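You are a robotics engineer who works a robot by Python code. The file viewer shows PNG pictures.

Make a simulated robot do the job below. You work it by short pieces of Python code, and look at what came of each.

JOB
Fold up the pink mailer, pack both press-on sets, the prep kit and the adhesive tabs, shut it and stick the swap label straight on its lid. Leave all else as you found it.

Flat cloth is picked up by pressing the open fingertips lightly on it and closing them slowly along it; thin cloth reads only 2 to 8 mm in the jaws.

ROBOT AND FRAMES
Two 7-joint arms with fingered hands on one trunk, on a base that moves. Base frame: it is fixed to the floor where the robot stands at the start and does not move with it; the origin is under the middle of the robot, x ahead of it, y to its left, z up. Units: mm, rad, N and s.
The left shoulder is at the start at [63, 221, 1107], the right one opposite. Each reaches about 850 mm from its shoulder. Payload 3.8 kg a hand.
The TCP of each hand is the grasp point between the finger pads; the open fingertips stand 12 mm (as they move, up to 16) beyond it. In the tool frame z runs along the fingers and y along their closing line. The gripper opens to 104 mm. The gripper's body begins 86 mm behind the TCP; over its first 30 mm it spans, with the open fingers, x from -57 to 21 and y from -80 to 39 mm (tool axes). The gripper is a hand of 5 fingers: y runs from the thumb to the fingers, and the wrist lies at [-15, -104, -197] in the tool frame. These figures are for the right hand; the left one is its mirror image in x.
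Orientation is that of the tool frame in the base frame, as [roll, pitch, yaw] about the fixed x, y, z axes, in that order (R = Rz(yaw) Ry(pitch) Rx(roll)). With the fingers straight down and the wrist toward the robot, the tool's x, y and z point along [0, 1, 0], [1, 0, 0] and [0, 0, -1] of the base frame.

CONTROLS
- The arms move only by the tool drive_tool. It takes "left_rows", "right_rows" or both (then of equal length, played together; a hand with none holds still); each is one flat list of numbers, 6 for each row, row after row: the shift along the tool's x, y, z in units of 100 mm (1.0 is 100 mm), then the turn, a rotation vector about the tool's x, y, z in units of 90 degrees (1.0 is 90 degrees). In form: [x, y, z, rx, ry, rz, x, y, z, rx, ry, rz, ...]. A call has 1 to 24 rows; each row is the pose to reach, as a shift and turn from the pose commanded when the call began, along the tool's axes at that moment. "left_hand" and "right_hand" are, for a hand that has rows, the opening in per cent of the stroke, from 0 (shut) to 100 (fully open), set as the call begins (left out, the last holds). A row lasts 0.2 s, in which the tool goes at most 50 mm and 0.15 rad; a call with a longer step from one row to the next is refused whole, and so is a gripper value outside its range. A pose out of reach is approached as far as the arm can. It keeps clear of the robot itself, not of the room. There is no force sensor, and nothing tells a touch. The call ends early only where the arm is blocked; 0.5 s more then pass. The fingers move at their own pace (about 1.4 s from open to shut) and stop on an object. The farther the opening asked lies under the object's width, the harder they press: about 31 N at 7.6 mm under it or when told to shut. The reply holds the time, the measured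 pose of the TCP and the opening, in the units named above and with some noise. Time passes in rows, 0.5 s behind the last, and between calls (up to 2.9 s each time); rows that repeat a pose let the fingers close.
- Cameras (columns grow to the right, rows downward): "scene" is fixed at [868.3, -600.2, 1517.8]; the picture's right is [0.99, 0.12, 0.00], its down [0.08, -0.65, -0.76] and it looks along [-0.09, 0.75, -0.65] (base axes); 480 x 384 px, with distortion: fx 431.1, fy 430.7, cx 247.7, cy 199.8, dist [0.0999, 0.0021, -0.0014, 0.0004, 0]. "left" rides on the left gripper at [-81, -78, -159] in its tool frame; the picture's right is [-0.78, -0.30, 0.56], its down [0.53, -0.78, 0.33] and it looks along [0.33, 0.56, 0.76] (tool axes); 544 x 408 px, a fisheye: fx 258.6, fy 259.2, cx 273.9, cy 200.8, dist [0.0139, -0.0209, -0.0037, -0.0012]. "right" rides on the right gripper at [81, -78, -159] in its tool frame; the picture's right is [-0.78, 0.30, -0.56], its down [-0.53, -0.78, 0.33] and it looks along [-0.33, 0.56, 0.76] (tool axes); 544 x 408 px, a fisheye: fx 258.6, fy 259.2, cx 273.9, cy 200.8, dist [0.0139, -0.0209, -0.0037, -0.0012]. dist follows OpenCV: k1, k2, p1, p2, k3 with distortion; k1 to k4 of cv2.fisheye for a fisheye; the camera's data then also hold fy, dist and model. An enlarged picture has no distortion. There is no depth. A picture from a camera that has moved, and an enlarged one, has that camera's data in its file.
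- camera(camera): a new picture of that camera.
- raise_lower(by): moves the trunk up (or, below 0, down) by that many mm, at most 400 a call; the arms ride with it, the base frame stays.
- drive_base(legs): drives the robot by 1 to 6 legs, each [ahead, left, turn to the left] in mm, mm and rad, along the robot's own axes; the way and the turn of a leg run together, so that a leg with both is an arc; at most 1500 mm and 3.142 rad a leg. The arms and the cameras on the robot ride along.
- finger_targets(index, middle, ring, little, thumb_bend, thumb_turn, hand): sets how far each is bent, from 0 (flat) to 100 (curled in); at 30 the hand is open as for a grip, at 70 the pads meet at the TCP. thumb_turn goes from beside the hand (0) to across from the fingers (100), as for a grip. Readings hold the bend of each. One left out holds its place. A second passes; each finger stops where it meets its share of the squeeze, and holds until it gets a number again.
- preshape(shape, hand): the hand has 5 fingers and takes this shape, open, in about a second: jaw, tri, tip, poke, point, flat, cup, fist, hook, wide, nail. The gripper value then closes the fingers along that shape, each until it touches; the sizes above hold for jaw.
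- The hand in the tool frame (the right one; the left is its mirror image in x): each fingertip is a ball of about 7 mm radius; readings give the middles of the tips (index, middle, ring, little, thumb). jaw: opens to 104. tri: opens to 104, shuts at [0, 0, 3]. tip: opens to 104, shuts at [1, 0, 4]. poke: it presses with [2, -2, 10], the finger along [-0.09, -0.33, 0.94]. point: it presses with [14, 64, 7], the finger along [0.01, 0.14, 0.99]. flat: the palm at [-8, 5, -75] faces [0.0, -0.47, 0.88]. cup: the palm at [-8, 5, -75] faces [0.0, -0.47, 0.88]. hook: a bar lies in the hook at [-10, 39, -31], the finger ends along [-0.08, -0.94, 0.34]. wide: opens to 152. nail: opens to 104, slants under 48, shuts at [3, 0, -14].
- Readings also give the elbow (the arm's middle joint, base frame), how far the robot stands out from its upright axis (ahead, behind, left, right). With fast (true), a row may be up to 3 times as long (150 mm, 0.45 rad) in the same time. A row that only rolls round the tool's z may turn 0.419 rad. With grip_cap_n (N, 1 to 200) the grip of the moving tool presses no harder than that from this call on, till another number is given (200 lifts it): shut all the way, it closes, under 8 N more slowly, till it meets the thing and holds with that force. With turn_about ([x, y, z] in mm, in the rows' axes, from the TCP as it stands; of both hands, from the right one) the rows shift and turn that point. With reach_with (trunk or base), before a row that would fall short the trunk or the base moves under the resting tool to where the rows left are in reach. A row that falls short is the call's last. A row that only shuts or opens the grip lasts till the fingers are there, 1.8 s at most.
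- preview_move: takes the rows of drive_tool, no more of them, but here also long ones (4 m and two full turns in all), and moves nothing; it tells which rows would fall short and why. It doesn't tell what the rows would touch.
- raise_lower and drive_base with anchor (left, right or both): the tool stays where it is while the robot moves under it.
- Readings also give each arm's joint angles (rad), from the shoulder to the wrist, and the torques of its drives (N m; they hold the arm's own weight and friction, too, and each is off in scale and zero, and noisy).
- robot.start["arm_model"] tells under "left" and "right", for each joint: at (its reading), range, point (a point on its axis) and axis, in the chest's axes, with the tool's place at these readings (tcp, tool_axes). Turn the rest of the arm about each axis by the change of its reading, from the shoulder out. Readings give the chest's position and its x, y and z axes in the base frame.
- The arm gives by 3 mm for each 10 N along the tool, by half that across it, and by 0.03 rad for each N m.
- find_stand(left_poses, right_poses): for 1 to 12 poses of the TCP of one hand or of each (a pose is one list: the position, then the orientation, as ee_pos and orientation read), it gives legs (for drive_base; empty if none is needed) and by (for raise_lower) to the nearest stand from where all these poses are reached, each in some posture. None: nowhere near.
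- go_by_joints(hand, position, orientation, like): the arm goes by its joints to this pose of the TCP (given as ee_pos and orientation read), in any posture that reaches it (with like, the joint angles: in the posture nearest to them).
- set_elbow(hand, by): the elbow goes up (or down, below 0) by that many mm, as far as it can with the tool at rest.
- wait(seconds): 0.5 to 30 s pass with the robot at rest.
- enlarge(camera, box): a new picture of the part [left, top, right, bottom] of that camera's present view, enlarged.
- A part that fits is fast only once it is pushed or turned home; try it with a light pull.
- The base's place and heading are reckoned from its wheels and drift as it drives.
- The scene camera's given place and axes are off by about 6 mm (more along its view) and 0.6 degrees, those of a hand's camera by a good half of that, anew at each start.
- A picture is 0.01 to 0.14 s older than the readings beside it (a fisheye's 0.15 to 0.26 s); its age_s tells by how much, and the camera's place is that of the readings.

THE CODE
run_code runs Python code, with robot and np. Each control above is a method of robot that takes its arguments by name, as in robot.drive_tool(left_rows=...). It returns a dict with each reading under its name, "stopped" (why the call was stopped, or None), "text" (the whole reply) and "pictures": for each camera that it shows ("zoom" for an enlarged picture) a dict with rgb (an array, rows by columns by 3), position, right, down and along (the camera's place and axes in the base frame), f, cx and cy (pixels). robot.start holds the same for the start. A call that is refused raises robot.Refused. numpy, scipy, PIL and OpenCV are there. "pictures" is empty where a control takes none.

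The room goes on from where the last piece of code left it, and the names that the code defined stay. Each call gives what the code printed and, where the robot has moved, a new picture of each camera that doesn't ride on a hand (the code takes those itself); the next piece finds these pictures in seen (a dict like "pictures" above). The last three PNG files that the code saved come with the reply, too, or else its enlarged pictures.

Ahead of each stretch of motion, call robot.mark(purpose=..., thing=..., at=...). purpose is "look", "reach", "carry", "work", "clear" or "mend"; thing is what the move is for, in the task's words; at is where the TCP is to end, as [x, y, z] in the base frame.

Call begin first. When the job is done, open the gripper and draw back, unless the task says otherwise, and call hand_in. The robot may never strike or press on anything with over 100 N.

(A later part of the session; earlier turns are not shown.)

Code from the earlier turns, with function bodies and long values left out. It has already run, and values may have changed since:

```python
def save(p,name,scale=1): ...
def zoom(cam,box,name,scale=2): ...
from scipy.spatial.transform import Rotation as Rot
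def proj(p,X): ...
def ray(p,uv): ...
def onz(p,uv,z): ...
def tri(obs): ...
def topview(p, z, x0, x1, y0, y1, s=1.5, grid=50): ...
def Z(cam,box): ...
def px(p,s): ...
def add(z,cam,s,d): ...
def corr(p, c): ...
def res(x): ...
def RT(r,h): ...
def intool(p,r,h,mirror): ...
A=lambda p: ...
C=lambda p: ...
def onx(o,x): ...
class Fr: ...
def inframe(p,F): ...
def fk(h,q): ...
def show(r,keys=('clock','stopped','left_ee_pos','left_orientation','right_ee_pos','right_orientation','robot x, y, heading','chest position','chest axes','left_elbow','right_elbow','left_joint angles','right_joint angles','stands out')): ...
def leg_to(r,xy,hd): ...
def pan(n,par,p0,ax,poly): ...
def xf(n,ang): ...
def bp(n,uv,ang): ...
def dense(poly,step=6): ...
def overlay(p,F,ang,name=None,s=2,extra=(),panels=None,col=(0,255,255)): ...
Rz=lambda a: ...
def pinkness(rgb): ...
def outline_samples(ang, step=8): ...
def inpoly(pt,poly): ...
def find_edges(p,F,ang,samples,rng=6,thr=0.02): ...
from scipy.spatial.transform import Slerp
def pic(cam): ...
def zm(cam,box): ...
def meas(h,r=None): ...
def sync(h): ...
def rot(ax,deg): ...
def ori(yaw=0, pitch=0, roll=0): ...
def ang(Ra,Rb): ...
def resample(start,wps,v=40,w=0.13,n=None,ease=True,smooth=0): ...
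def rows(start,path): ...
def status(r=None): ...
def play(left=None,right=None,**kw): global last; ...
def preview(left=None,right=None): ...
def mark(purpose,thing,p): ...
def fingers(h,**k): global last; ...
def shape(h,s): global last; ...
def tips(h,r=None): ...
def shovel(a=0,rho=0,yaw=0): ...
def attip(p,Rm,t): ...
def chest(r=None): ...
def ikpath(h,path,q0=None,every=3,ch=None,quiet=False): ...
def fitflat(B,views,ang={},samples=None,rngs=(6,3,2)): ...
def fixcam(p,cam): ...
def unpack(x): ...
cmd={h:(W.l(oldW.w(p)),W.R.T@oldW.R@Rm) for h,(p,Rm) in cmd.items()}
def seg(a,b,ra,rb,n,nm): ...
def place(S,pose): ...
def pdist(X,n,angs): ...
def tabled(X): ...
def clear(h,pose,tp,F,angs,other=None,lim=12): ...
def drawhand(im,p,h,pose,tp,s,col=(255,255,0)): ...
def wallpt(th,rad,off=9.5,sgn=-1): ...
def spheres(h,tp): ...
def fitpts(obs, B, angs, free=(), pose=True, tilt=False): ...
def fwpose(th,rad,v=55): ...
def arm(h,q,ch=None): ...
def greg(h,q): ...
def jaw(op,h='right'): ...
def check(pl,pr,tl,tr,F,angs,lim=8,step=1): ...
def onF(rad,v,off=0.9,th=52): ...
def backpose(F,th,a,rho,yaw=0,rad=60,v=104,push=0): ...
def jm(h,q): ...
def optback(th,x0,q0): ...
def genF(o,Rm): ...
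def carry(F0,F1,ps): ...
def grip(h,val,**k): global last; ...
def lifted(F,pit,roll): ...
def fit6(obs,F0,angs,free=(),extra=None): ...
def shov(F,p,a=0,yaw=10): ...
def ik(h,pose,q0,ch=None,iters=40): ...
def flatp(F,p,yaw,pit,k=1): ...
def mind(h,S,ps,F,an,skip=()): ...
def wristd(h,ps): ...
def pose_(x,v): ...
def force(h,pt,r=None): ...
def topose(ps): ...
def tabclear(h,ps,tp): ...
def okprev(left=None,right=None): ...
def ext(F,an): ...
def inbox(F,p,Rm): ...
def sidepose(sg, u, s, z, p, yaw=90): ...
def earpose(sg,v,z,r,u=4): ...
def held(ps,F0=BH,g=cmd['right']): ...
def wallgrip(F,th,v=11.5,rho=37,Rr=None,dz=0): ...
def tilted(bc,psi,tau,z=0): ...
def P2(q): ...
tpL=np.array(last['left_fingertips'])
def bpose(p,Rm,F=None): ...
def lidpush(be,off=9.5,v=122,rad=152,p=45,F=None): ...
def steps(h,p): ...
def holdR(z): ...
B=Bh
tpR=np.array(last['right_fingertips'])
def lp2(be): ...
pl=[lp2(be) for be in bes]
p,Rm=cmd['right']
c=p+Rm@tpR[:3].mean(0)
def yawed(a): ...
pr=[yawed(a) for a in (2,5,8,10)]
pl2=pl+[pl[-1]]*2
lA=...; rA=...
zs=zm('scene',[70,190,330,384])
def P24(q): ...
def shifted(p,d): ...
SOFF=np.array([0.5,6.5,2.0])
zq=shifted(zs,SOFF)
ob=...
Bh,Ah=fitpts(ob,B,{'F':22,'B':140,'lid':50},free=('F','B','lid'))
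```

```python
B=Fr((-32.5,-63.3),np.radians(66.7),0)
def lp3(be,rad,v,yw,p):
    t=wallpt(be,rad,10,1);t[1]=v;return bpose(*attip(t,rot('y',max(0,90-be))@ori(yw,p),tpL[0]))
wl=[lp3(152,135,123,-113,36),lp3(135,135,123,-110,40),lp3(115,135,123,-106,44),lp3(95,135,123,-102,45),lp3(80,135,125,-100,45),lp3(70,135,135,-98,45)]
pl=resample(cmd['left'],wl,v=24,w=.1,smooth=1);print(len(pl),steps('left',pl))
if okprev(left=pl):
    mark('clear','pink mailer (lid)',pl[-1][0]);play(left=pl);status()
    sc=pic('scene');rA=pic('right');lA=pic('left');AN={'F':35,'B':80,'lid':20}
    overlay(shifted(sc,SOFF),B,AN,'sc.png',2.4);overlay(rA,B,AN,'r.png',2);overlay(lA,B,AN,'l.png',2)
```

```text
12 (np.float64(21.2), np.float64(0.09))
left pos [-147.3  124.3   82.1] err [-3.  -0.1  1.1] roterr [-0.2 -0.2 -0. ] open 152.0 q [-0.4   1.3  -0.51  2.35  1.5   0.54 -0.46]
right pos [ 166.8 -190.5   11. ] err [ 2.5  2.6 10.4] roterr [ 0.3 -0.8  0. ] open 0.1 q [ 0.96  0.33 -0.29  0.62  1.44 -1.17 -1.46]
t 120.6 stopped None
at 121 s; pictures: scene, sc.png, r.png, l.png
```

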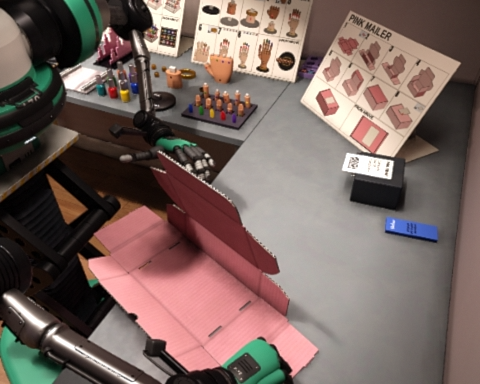

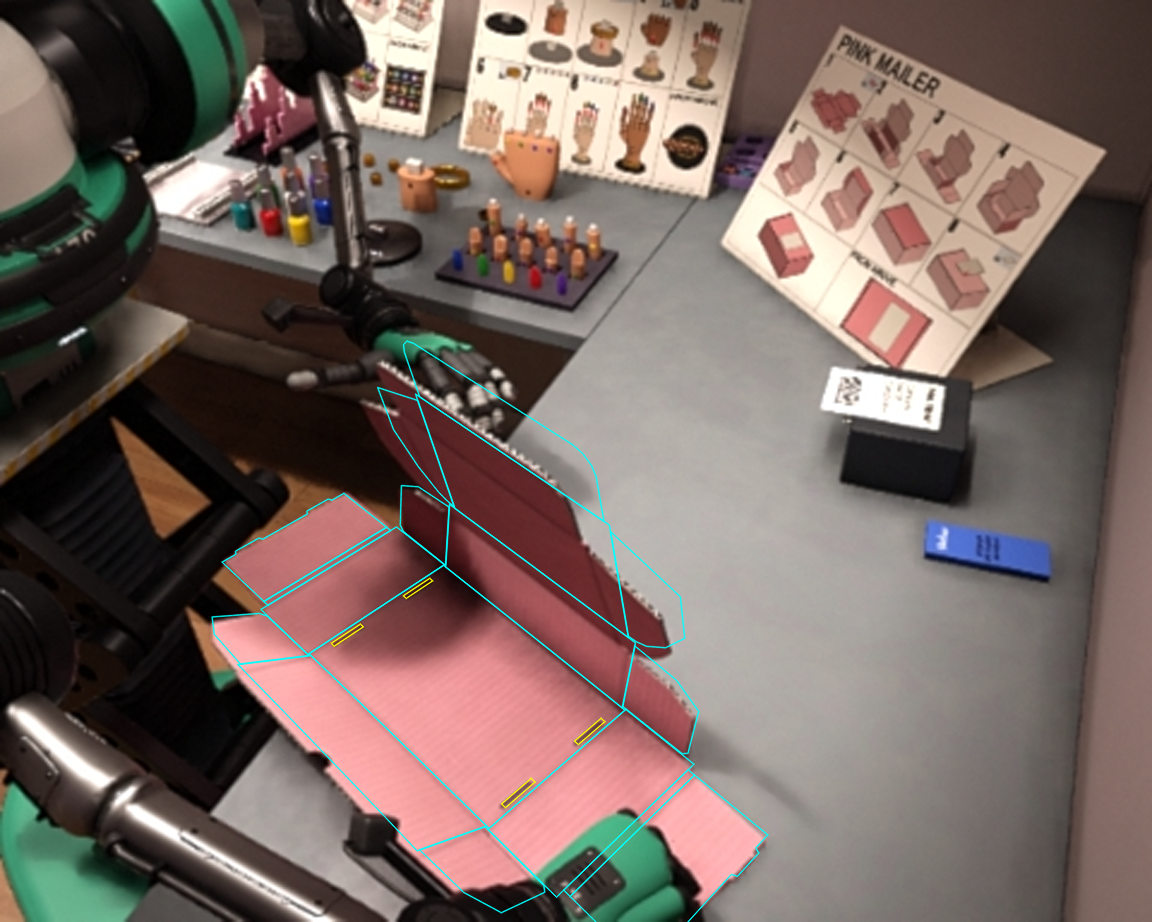

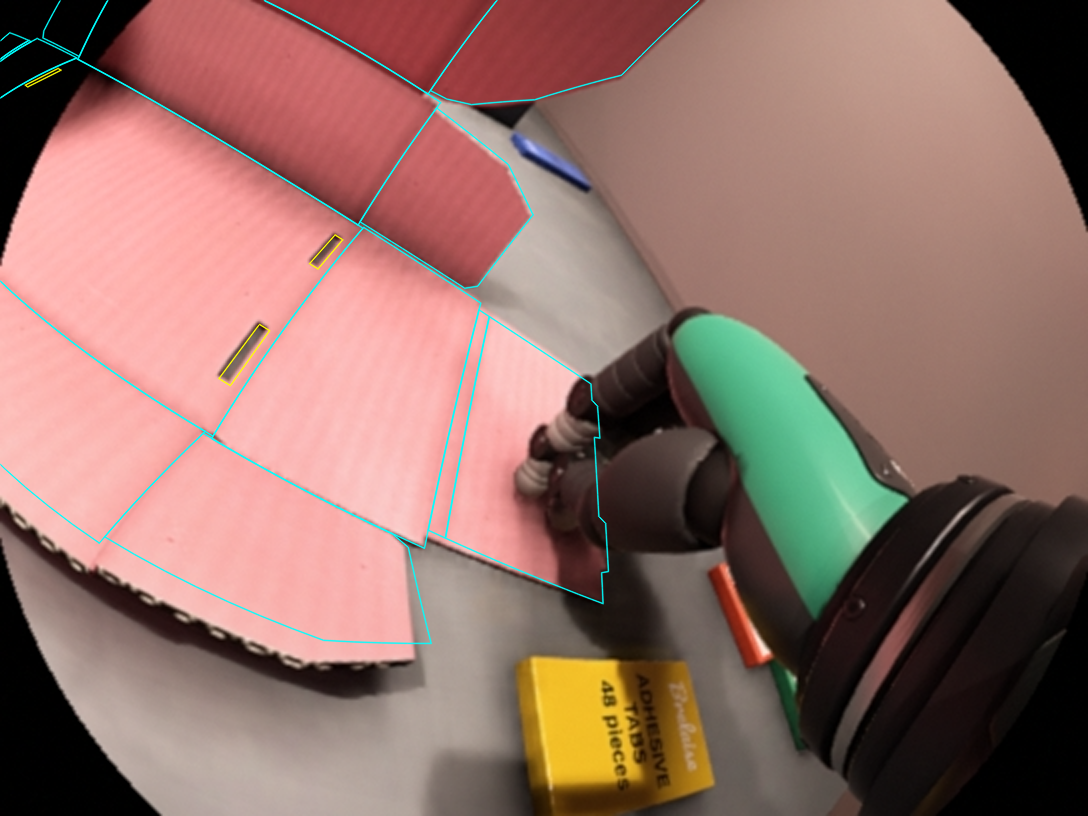

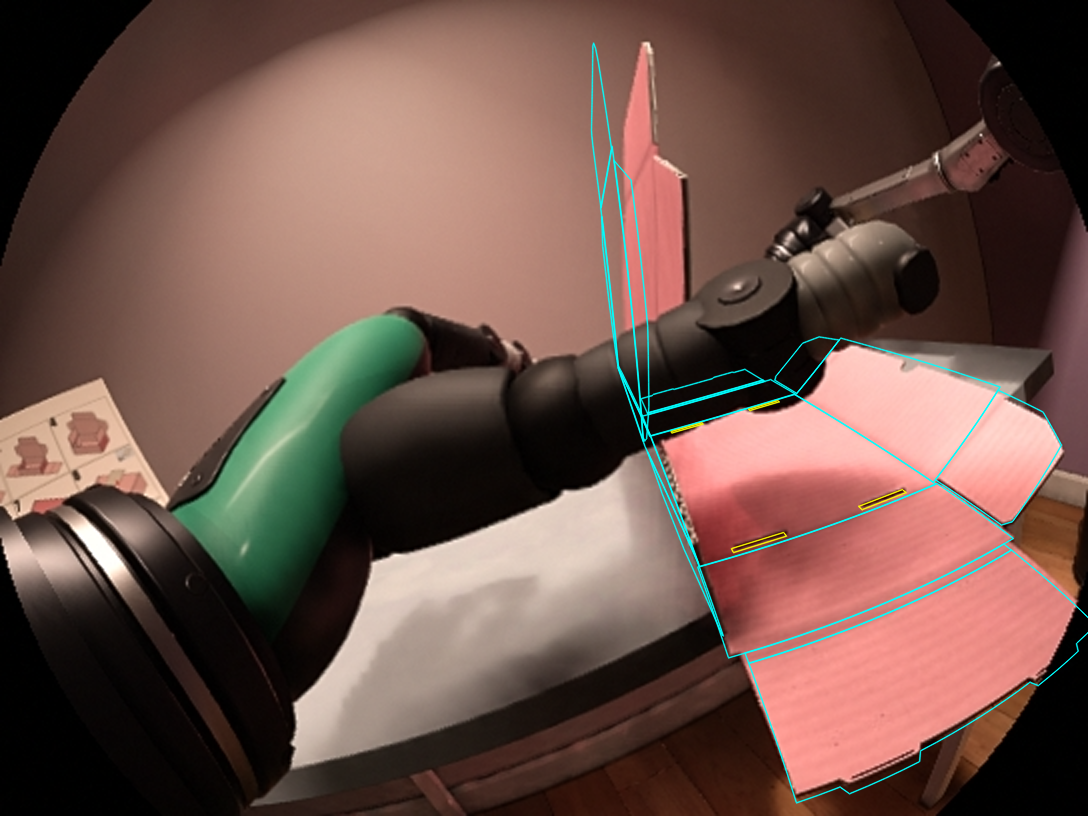

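```python
ob=[(rA,'base',(39.5,-112.2),P2((326,251))),(rA,'base',(-39.5,-112.2),P2((244,354))),(rA,'iR',(-68.4,-270),P2((601,600))),(rA,'oR',(-75.5,-192.4),P2((422,544))),(rA,'eFR',(-129.2,-185.5),P2((414,658))),(rA,'F',(-147.5,-115.7),P2((96,571))),(rA,'eBR',(129.2,-185.4),P2((531,215))),(rA,'dR',(211.1,-171.4),P2((622,76))),
(lA,'base',(39.5,112.2),P2((760,541))),(lA,'base',(-39.5,112.2),P2((883,497))),(lA,'eFL',(-129.2,185.5),P2((1064,450))),(lA,'eBL',(129.2,185.4),P2((694,540))),(lA,'dL',(262.9,171.1),P2((684,176))),(lA,'lid',(292.3,108),P2((655,150))),(lA,'T',(354,95),P2((648,44)))]
B,AN=fitpts(ob,B,AN,free=('F','B','lid','dL','eBL','T'))
Rg=ori(0,50);tj=jaw(42)
def thumbat(u,v,z,Rm=Rg,t=None): return bpose(*attip([u,v,z],Rm,(tj if t is None else t)[4]))
p,Rm=cmd['right']
wr=[(p+[0,0,22],Rm),bpose([-75,-215,80],ori(2,26)),thumbat(-165,-90,50,ori(0,42)),thumbat(-168,-48,16),thumbat(-150,-45,11),thumbat(-118,-45,10.5)]
pr=resample(cmd['right'],wr,v=32,smooth=1)
wl=[lp3(75,135,215,-95,45),(np.array([-215,250,130.]),ori(-20,25))];pl=resample(cmd['left'],wl,n=len(pr),smooth=1)
print(len(pr),steps('right',pr));check(pl,pr,tpL,lambda i: jaw(min(42,12*i)),B,AN,lim=10);okprev(pl,pr)
```

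```text
pose [-32.8 -63.4] 66.8 {'F': 29.3, 'B': 79.7, 'lid': 28.4, 'dL': 2.1, 'eBL': 3.7, 'T': -1.0} res mm [0.6 0.5 1.  1.2 1.5 0.5 0.9 2.1 0.9 1.1 0.5 1.4 1.4 2.4 0.4]
12 (np.float64(30.5), np.float64(0.077))
0 L  | R iR/thumb:6 table/thumb:8
10 L  | R table/thumb:5 F/thumb:6
11 L  | R F/thumb:-8 table/thumb:4
PREVIEW: left hand would fall short: row 5, 6, 7, 8, 9, 10, 11, 12 (row 5: joint 4 at its end (1 is at the shoulder); short by 4.0 mm and 0.017 rad; the last pose is in reach with the trunk moved by 100.0 mm; with reach_with the robot looks for a place from which the rows are in reach)
at 121 s; pictures: scene
```

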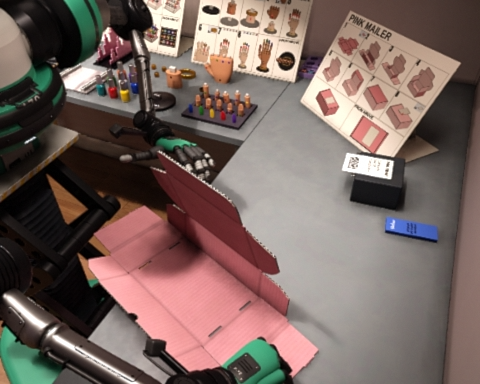

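```python
mark('clear','pink mailer',cmd['right'][0]+[0,0,120])
last=robot.raise_lower(by=120);sync('left');sync('right');status()
cp,cR=chest();SH={'left':cp+cR@[40,221,0],'right':cp+cR@[40,-221,0]};print(SH)
sc=pic('scene');overlay(shifted(sc,SOFF),B,AN,'sc.png',2.4)
wr=[bpose([-105,-175,105],ori(2,30)),thumbat(-168,-75,42,ori(0,44)),thumbat(-168,-48,16),thumbat(-150,-45,11),thumbat(-120,-45,10.5)]
pr=resample(cmd['right'],wr,v=34,smooth=1)
wl=[(cmd['left'][0]+B.R@[5,80,-15],cmd['left'][1]),(np.array([-190,270,150.]),ori(-20,35))];pl=resample(cmd['left'],wl,n=len(pr),smooth=1)
print(len(pr),steps('right',pr));check(pl,pr,tpL,lambda i: jaw(min(42,12*i)),B,AN,lim=10);okprev(pl,pr)
```

```text
left pos [-145.6  123.9  135.4] err [0. 0. 0.] roterr [0. 0. 0.] open 152.0 q [-0.38  1.26 -0.53  2.32  1.5   0.49 -0.45]
right pos [ 163.1 -191.7   52.4] err [0. 0. 0.] roterr [0. 0. 0.] open 0.1 q [ 1.1   0.25 -0.31  0.24  1.47 -1.15 -1.66]
t 121.9 stopped None
{'left': array([-468.69172305,  221.85884333,  437.89120114]), 'right': array([-463.49628672, -220.1106151 ,  437.96371228])}
10 (np.float64(33.2), np.float64(0.096))
8 L  | R table/thumb:6 F/thumb:7
9 L  | R F/thumb:-7 table/thumb:4
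PREVIEW: left hand would fall short: row 10 (row 10: joint 4 at its end (1 is at the shoulder); short by 7.0 mm and 0.017 rad; the last pose is in reach with the trunk moved by 50.0 mm; with reach_with the robot looks for a place from which the rows are in reach)
at 122 s; pictures: scene, sc.png
```

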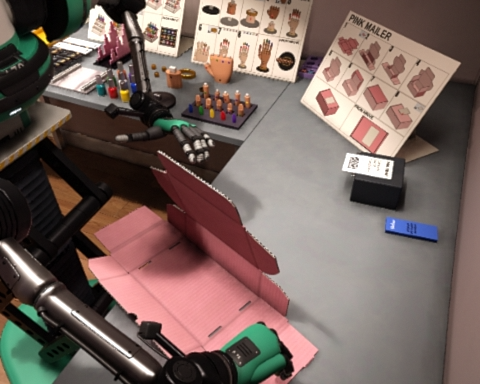

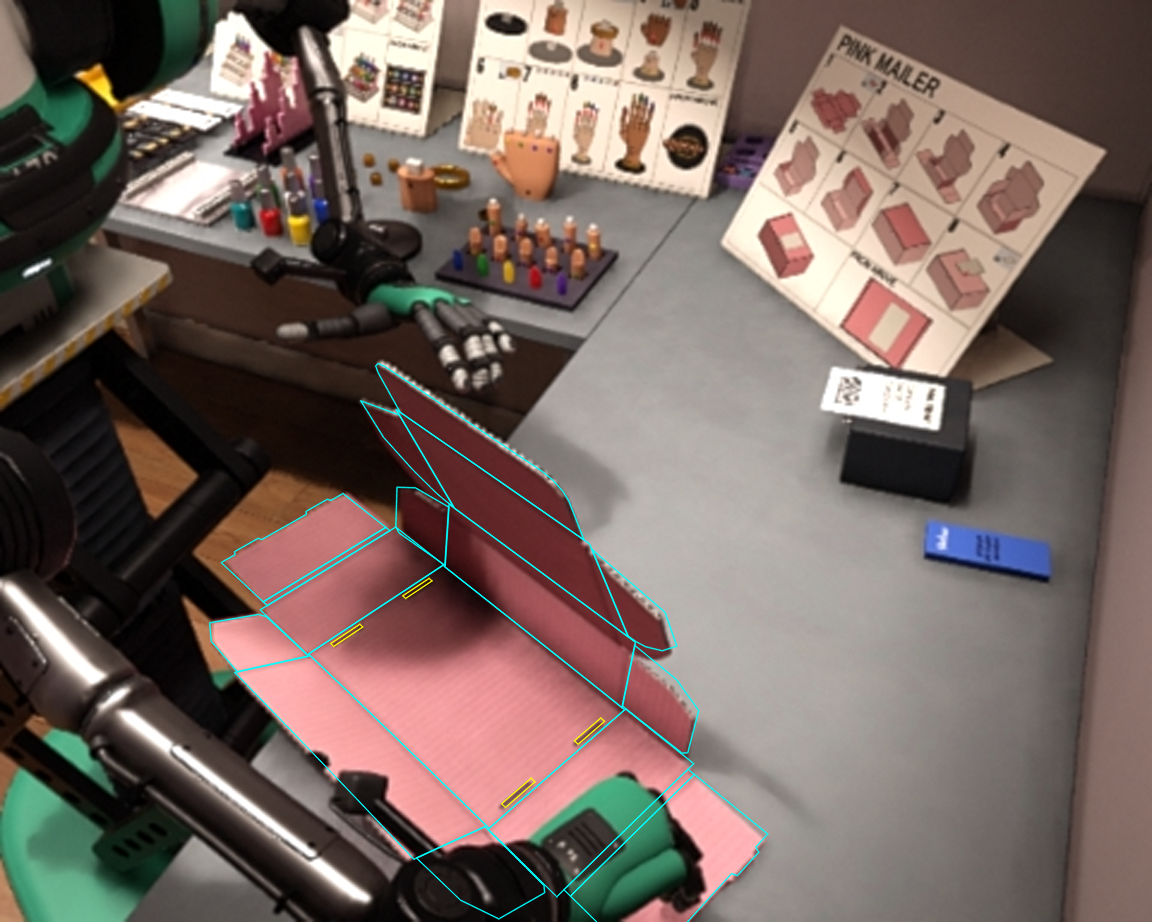

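```python
wl=[(cmd['left'][0]+B.R@[8,75,-15],cmd['left'][1]),(np.array([-165,275,105.]),ori(-28,30))];pl=resample(cmd['left'],wl,n=len(pr),smooth=1)
check(pl,pr,tpL,lambda i: jaw(min(42,12*i)),B,AN,lim=10)
if okprev(pl,pr):
    mark('reach','pink mailer (front wall)',pr[-1][0]);play(left=pl,right=pr,right_hand=40);status()
    print(B.l(tips('right')).round(1));rA=pic('right');sc=pic('scene');overlay(rA,B,AN,'r.png',2);overlay(shifted(sc,SOFF),B,AN,'sc.png',2.4)
```

```text
8 L  | R table/thumb:6 F/thumb:7
9 L  | R F/thumb:-7 table/thumb:4
left pos [-166.6  274.4  107.5] err [-1.6 -0.6  2.5] roterr [0.  0.1 0. ] open 152.0 q [-0.46  2.04 -0.64  2.34  1.75  0.84 -0.41]
right pos [ -31.4 -175.8   36.9] err [1.1 0.5 1.8] roterr [-0.1  0.  -0.2] open 42.0 q [ 0.11  0.34  0.1   1.31  1.89 -1.33 -1.72]
t 125.1 stopped None
[[ -81.6  -38.6   55.4]
 [ -81.9  -56.3   56.3]
 [ -84.   -73.1   57.6]
 [ -92.4  -88.5   67.1]
 [-119.5  -45.6   12.5]]
at 125 s; pictures: scene, r.png, sc.png
```

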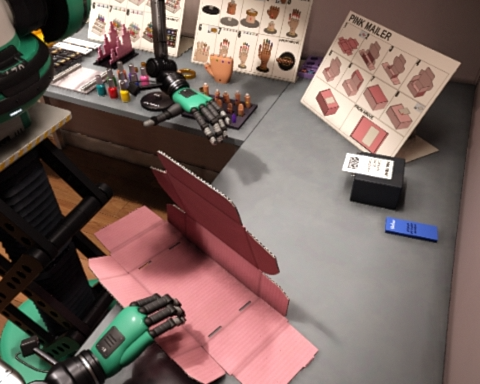

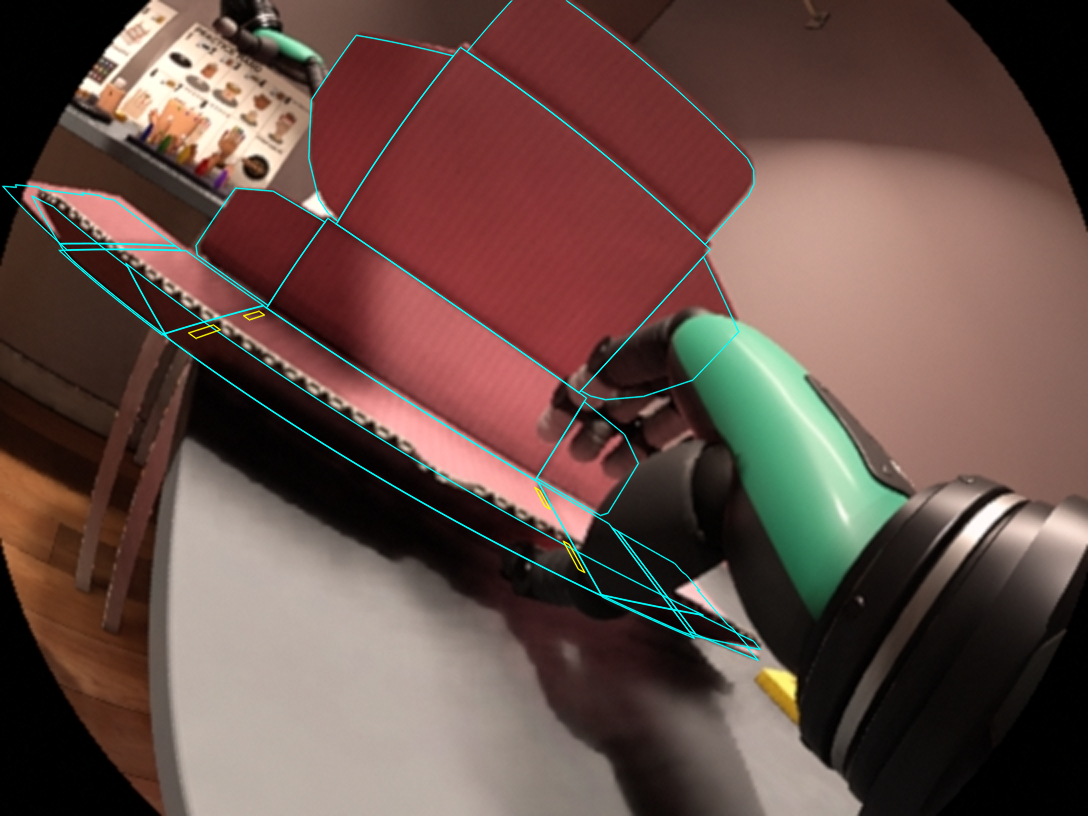

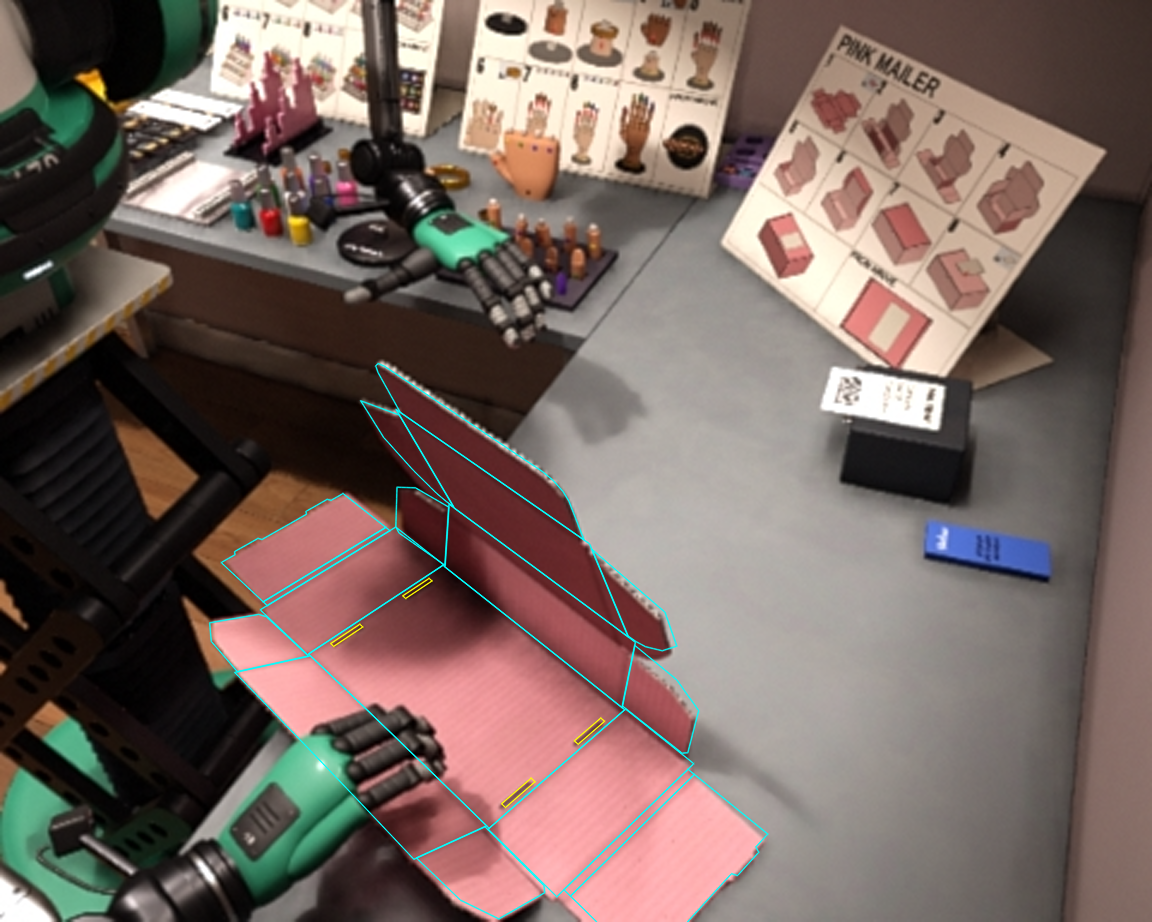

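```python
p,Rm=cmd['right'];pr=[(p+B.R@d,Rm) for d in ([0,0,0],[0.5,0,-3],[1,0,-7],[1,0,-9],[1,0,-9])]
play(right=pr,right_hand=0);status();print(B.l(tips('right')).round(1),last['right_fingertips'],last['right_bend'])
rA=pic('right');zs=shifted(zm('scene',[70,190,330,384]),SOFF);lA=pic('left');overlay(rA,B,AN,'r.png',2);overlay(zs,B,AN,'a.png',2.4);overlay(lA,B,AN,'l.png',2)
```

```text
left pos [-166.9  274.6  107.6] err [-1.9 -0.4  2.6] roterr [-0.1  0.1 -0.1] open 152.0 q [-0.46  2.04 -0.64  2.34  1.75  0.84 -0.41]
right pos [ -30.2 -176.3   30.2] err [ 2.  -0.8  4.1] roterr [-0.2 -0.4 -0.4] open 0.0 q [ 0.13  0.33  0.1   1.26  1.88 -1.34 -1.76]
t 127.9 stopped None
[[ -97.3  -42.2   32.4]
 [ -97.4  -57.    32.5]
 [ -99.6  -74.    33.7]
 [-109.4  -88.5   41.3]
 [-105.6  -45.5   24.1]] [[4.6, 5.2, 2.7], [-10.2, 5.2, 2.8], [-27.2, 4.7, 0.5], [-41.8, 4.2, -11.8], [1.3, -6.5, 1.8]] [71.0, 71.0, 71.0, 71.0, 69.0, 100.0]
at 128 s; pictures: scene, r.png, a.png, l.png
```

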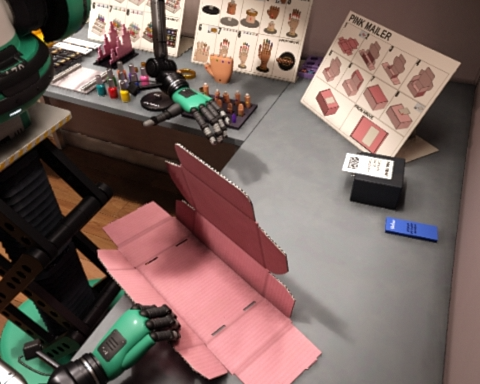

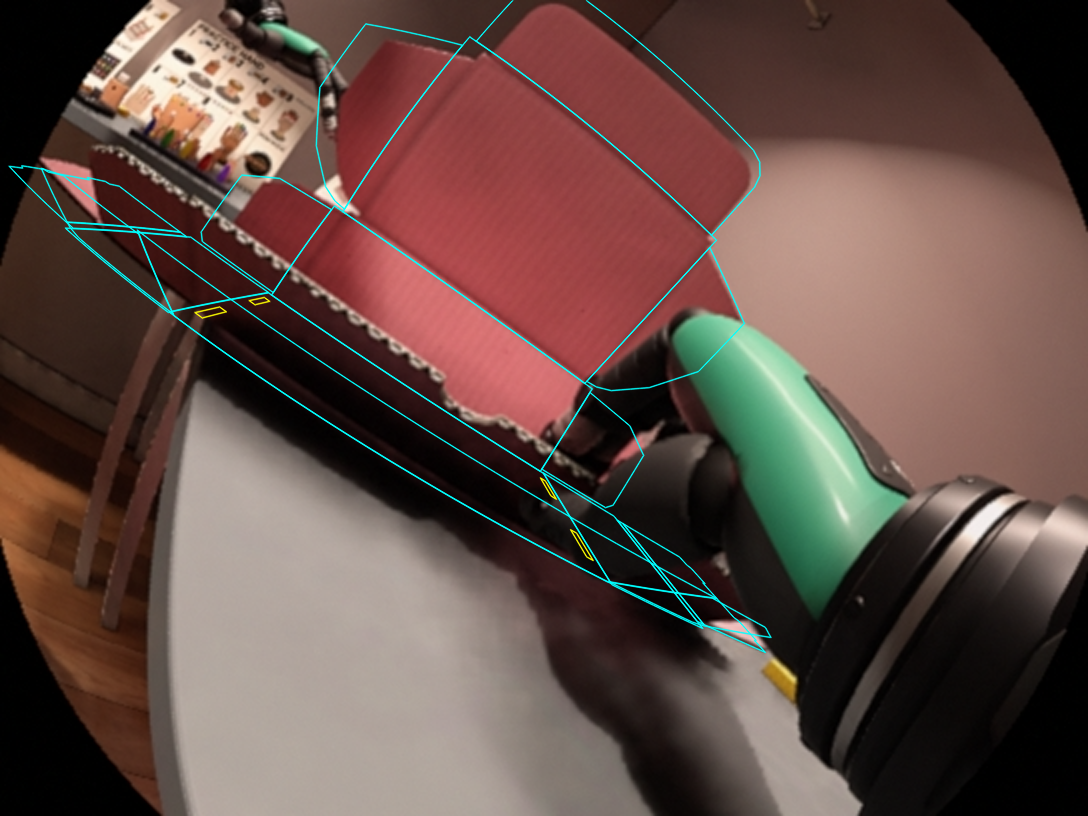

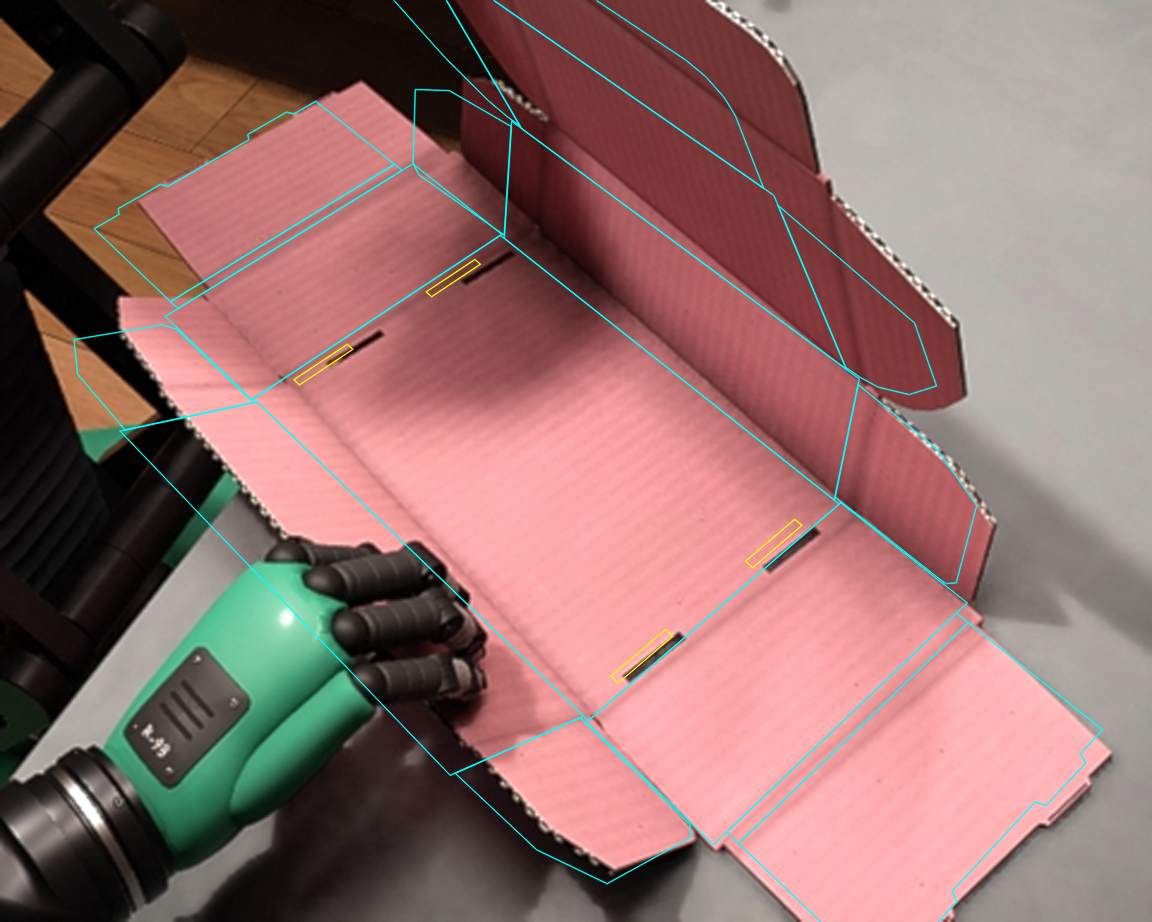

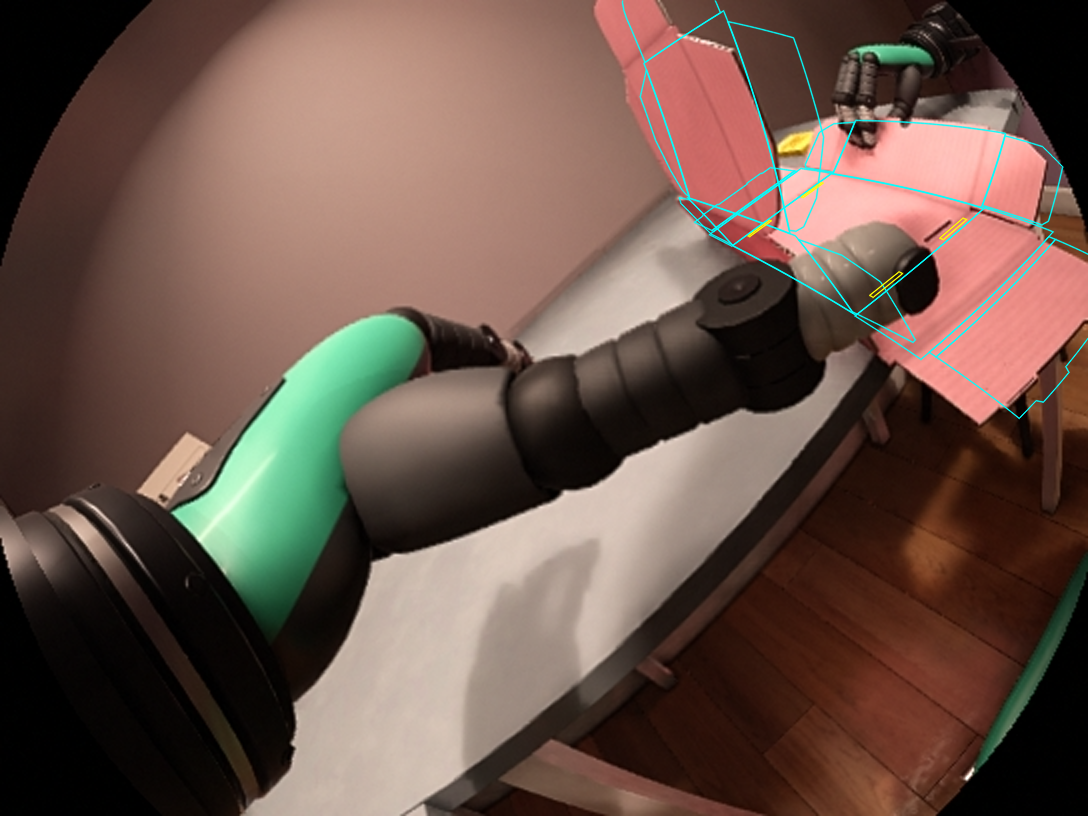

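```python
ob=[(zs,'base',(39.5,112.2),P24((488,267))),(zs,'base',(-39.5,112.2),P24((355,348))),(zs,'base',(-39.5,-112.2),P24((654,657))),(zs,'base',(39.5,-112.2),P24((792,551))),(zs,'iL',(-68.4,270),P24((139,202))),(zs,'iL',(68.4,270),P24((361,82))),
(zs,'iR',(68.4,-270),P24((1112,753))),(zs,'oR',(-75.5,-192.4),P24((715,849))),(zs,'eFL',(-129.2,185.5),P24((120,296))),(zs,'eFR',(-129.2,-185.5),P24((616,870))),(zs,'eBR',(129.2,-185.4),P24((992,521))),(zs,'dR',(262.9,-171.1),P24((955,325))),(zs,'lid',(292.3,-108),P24((828,182))),
(rA,'eFL',(-129.2,185.5),P2((93,149))),(rA,'dL',(262.9,171.1),P2((389,41))),(rA,'lid',(292.3,108),P2((484,52))),(rA,'lid',(292.3,-108),P2((710,247))),(rA,'iL',(-68.4,270),P2((41,158))),
(lA,'iL',(68.4,270),P2((981,423))),(lA,'base',(-39.5,112.2),P2((937,232))),(lA,'dL',(262.9,171.1),P2((733,49))),(lA,'eFL',(-129.2,185.5),P2((1046,158)))]
B6,A6=fit6(ob,B,{**AN,'F':40},free=('F','B','lid'))
def gripinfo(F,an,h='right',pn='F'):
    p,Rm=meas(h);Rp,tp_=xf(pn,an);Rr=(F.R@Rp).T@Rm;print('pinch',((F.l(p)-tp_)@Rp).round(1),'\n',Rr.round(3),'\n',((F.l(tips(h))-tp_)@Rp).round(1));return (F.l(p)-tp_)@Rp,Rr
gp,gR=gripinfo(B6,A6);print(B6.w(np.array([[-74.5,118,0],[-74.5,-118,0],[74.5,0,0]])).round(1))
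```

```text
pose [-23.5 -57.1   1.6] [ 1.   0.4 64. ] {'F': 38.5, 'B': 81.2, 'lid': 21.4, 'dL': 2.1, 'eBL': 3.7, 'T': -1.0} res [1.  1.3 0.5 1.2 3.4 1.6 0.9 0.7 3.  2.1 1.8 1.9 0.3 2.3 0.4 3.  5.7 2.7
 3.7 0.5 1.8 3.4]
pinch [-1.202e+02 -4.570e+01  1.000e-01] 
 [[-0.019  0.018  1.   ]
 [ 0.999  0.046  0.018]
 [-0.046  0.999 -0.019]] 
 [[-117.5  -40.9    5. ]
 [-117.2  -55.6    5.7]
 [-119.1  -72.7    6. ]
 [-131.2  -87.5    6.4]
 [-118.6  -44.7   -6.5]]
[[-162.2  -72.4    4.2]
 [  49.9 -175.8    0.2]
 [   9.1    9.9    1.1]]
at 128 s; pictures: none, as the robot has not moved
```

```python
BT=Fr((2,-25),np.radians(42),0)
def blendF(F0,F1,t):
    Rm=Slerp([0,1],Rot.from_matrix([F0.R,F1.R]))(t).as_matrix();return genF(F0.o+(F1.o-F0.o)*t,Rm)
wr=[]
for t,th,thh,dz in ((.15,47,48,0),(.4,60,66,0),(.7,73,83,0),(.92,83,96,0),(1,88,103,-1),(1,88,104,-6)):
    Ft=blendF(B6,BT,t);wr.append((wallgrip(Ft,th,-45.7,45.7,gR,dz-2)[0],wallgrip(Ft,thh,-45.7,45.7,gR)[1]))
pr=resample(cmd['right'],wr[:-1],v=22,w=.125,smooth=1)+[wr[-1]];print(len(pr),steps('right',pr));ikpath('right',pr,every=4)
pl=resample(cmd['left'],[(np.array([-170,275,120.]),ori(-42,55))],n=len(pr))
if okprev(pl,pr):
    mark('work','pink mailer (front wall)',pr[-1][0]);play(left=pl,right=pr,left_hand=88);status();print(last['left_shape'],last['left_fingertips'],force('right',cmd['right'][0]))
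    AN={'F':88,'B':81,'lid':22};rA=pic('right');zs=shifted(zm('scene',[110,150,350,384]),SOFF);lA=pic('left');overlay(rA,BT,AN,'r.png',2);overlay(zs,BT,AN,'a.png',2.4);overlay(lA,BT,AN,'l.png',2)
```

```text
12 (np.float64(7.4), np.float64(0.117))
0 [ 0.09  0.34  0.09  1.34  1.83 -1.28 -1.69] err 0.0 0.0 elbow [-423. -318.  164.] wrist [-107. -374.   89.]
4 [ 0.06  0.49 -0.13  1.75  1.29 -1.01 -1.  ] err 0.0 0.0 elbow [-433. -353.  178.] wrist [-108. -299.  185.]
8 [ 0.32  0.46 -0.4   1.79  0.75 -1.3  -0.34] err 0.0 0.0 elbow [-367. -337.  186.] wrist [ -74. -200.  247.]
11 [ 0.47  0.4  -0.53  1.67  0.67 -1.45 -0.2 ] err 0.0 0.0 elbow [-328. -319.  197.] wrist [ -45. -160.  255.]
left pos [-171.4  273.9  122.6] err [-1.4 -1.1  2.6] roterr [-0.  -0.1  0. ] open 91.3 q [-0.6   1.75 -0.54  2.    1.05  1.15 -0.05]
right pos [ -23.2 -110.3   44.1] err [1.4 0.2 6.5] roterr [ 0.1 -0.2 -0.2] open 0.0 q [ 0.46  0.38 -0.5   1.67  0.65 -1.48 -0.22]
t 131.5 stopped None
jaw [[-5.7, 52.6, 4.5], [11.0, 52.7, 3.9], [27.7, 53.0, 1.0], [43.1, 53.2, -17.0], [0.4, -54.1, 2.7]] (array([  1. ,   0.2, -10.6]), array([-0.78,  0.76, -0.13,  0.55,  0.03,  0.09, -0.09]))
at 132 s; pictures: scene, r.png, a.png, l.png
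```

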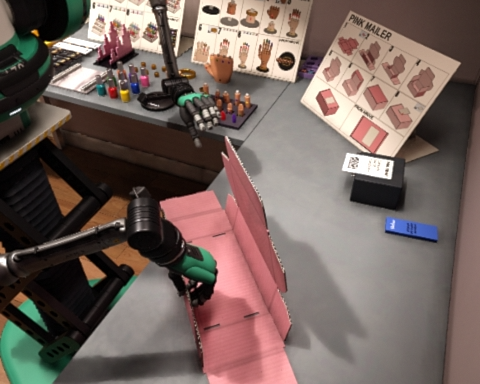

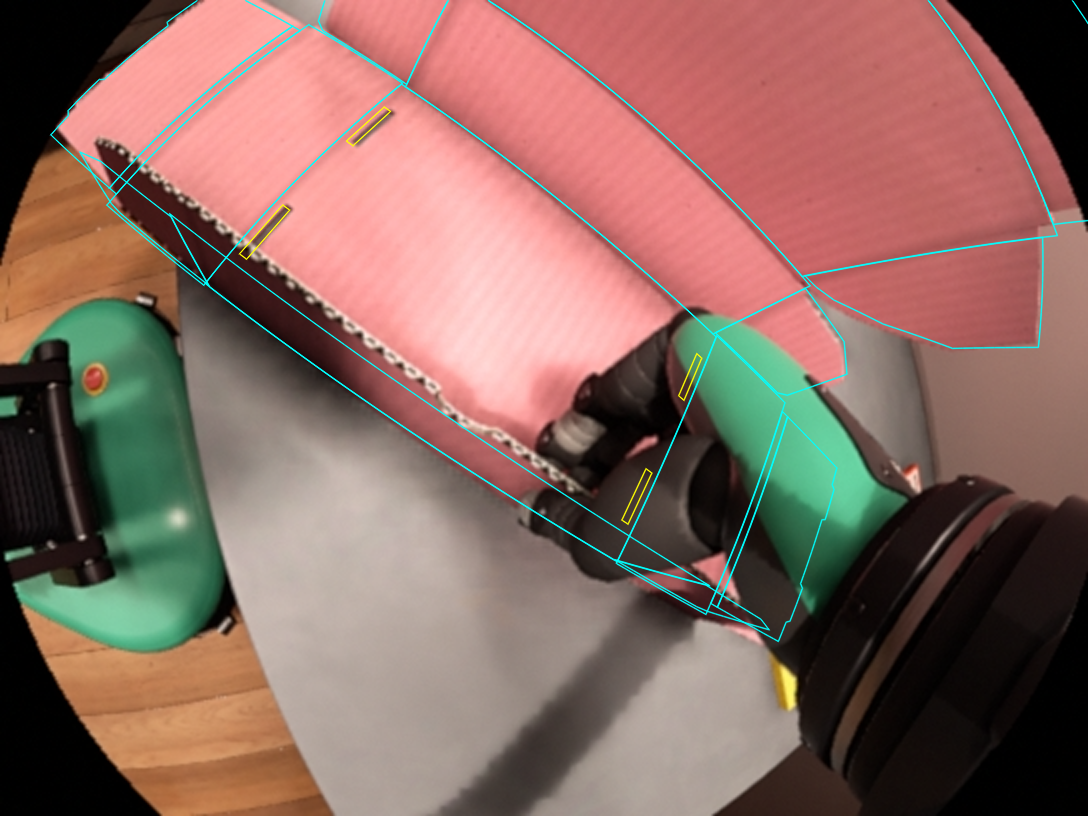

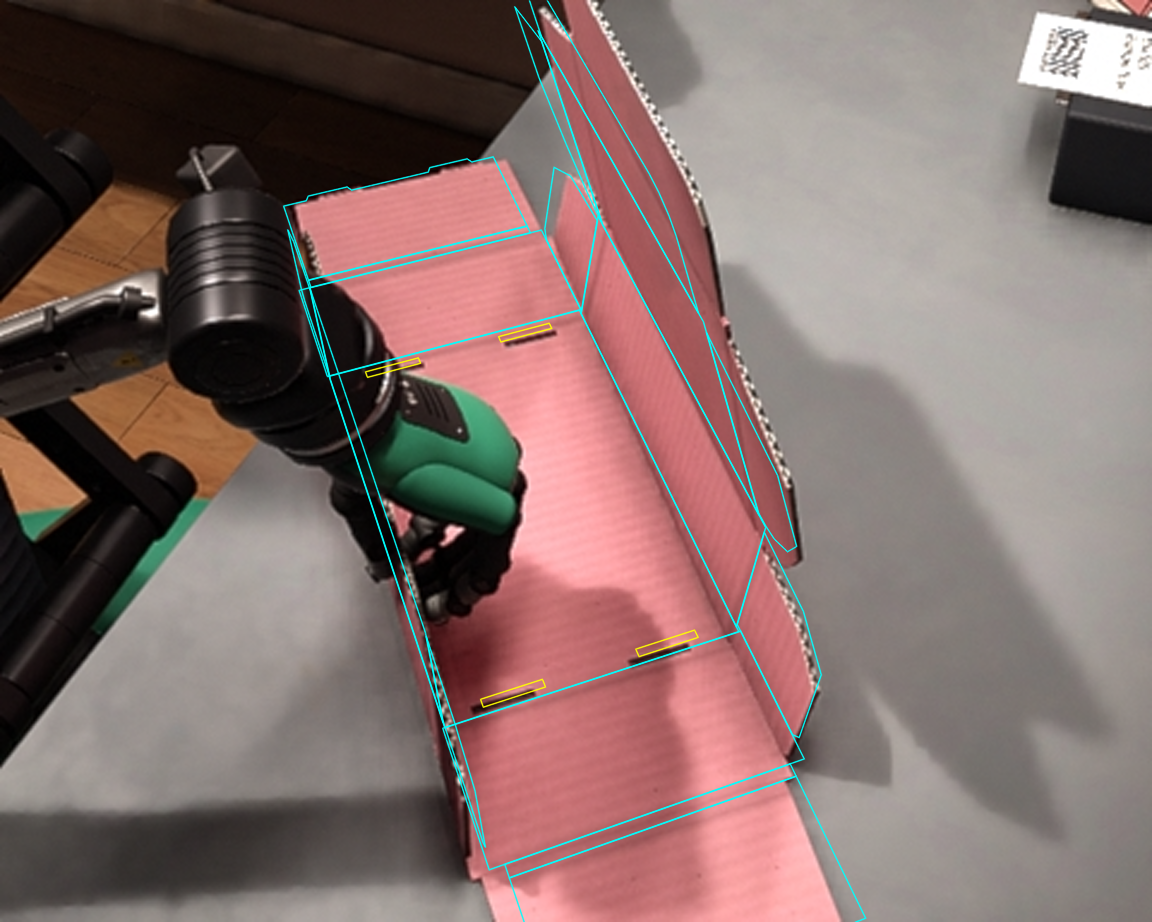

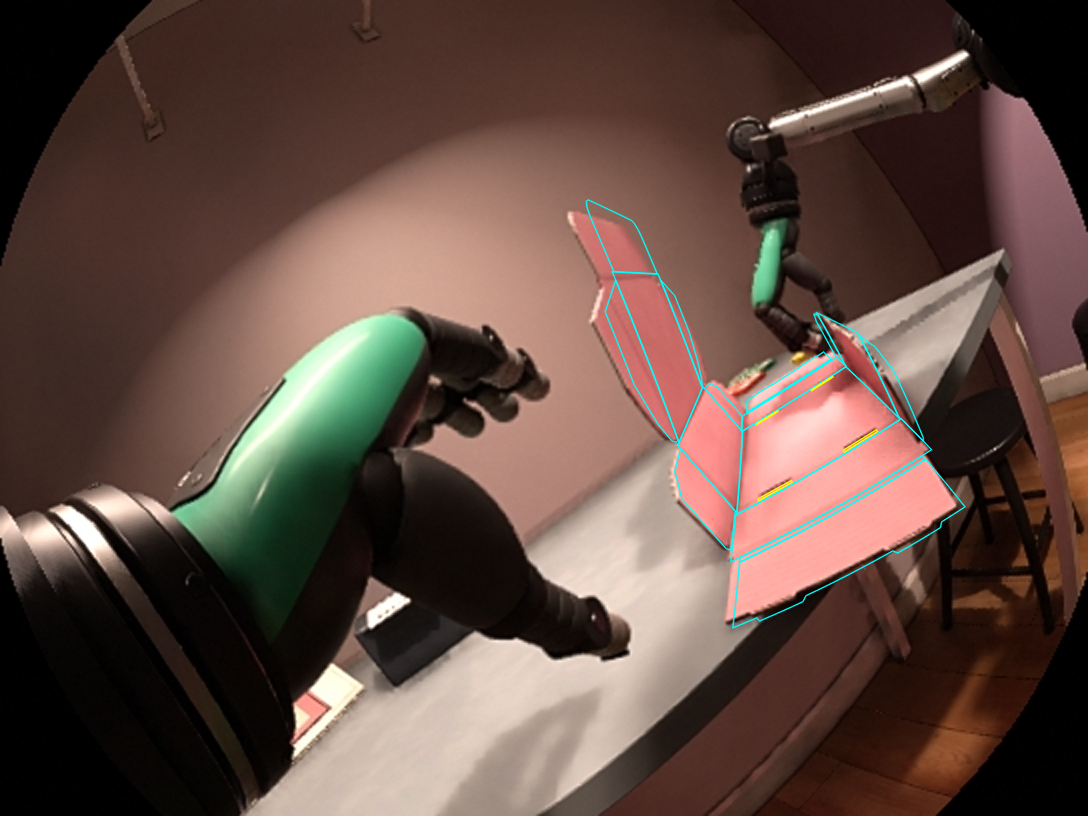

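```python
zl=zm('left',[270,90,500,330]);save(zl,'a.png',2);overlay(zl,BT,AN,'b.png',2);print(zl['rgb'].shape)
```

```text
(544, 544, 3)
at 132 s; pictures: a.png, b.png
```

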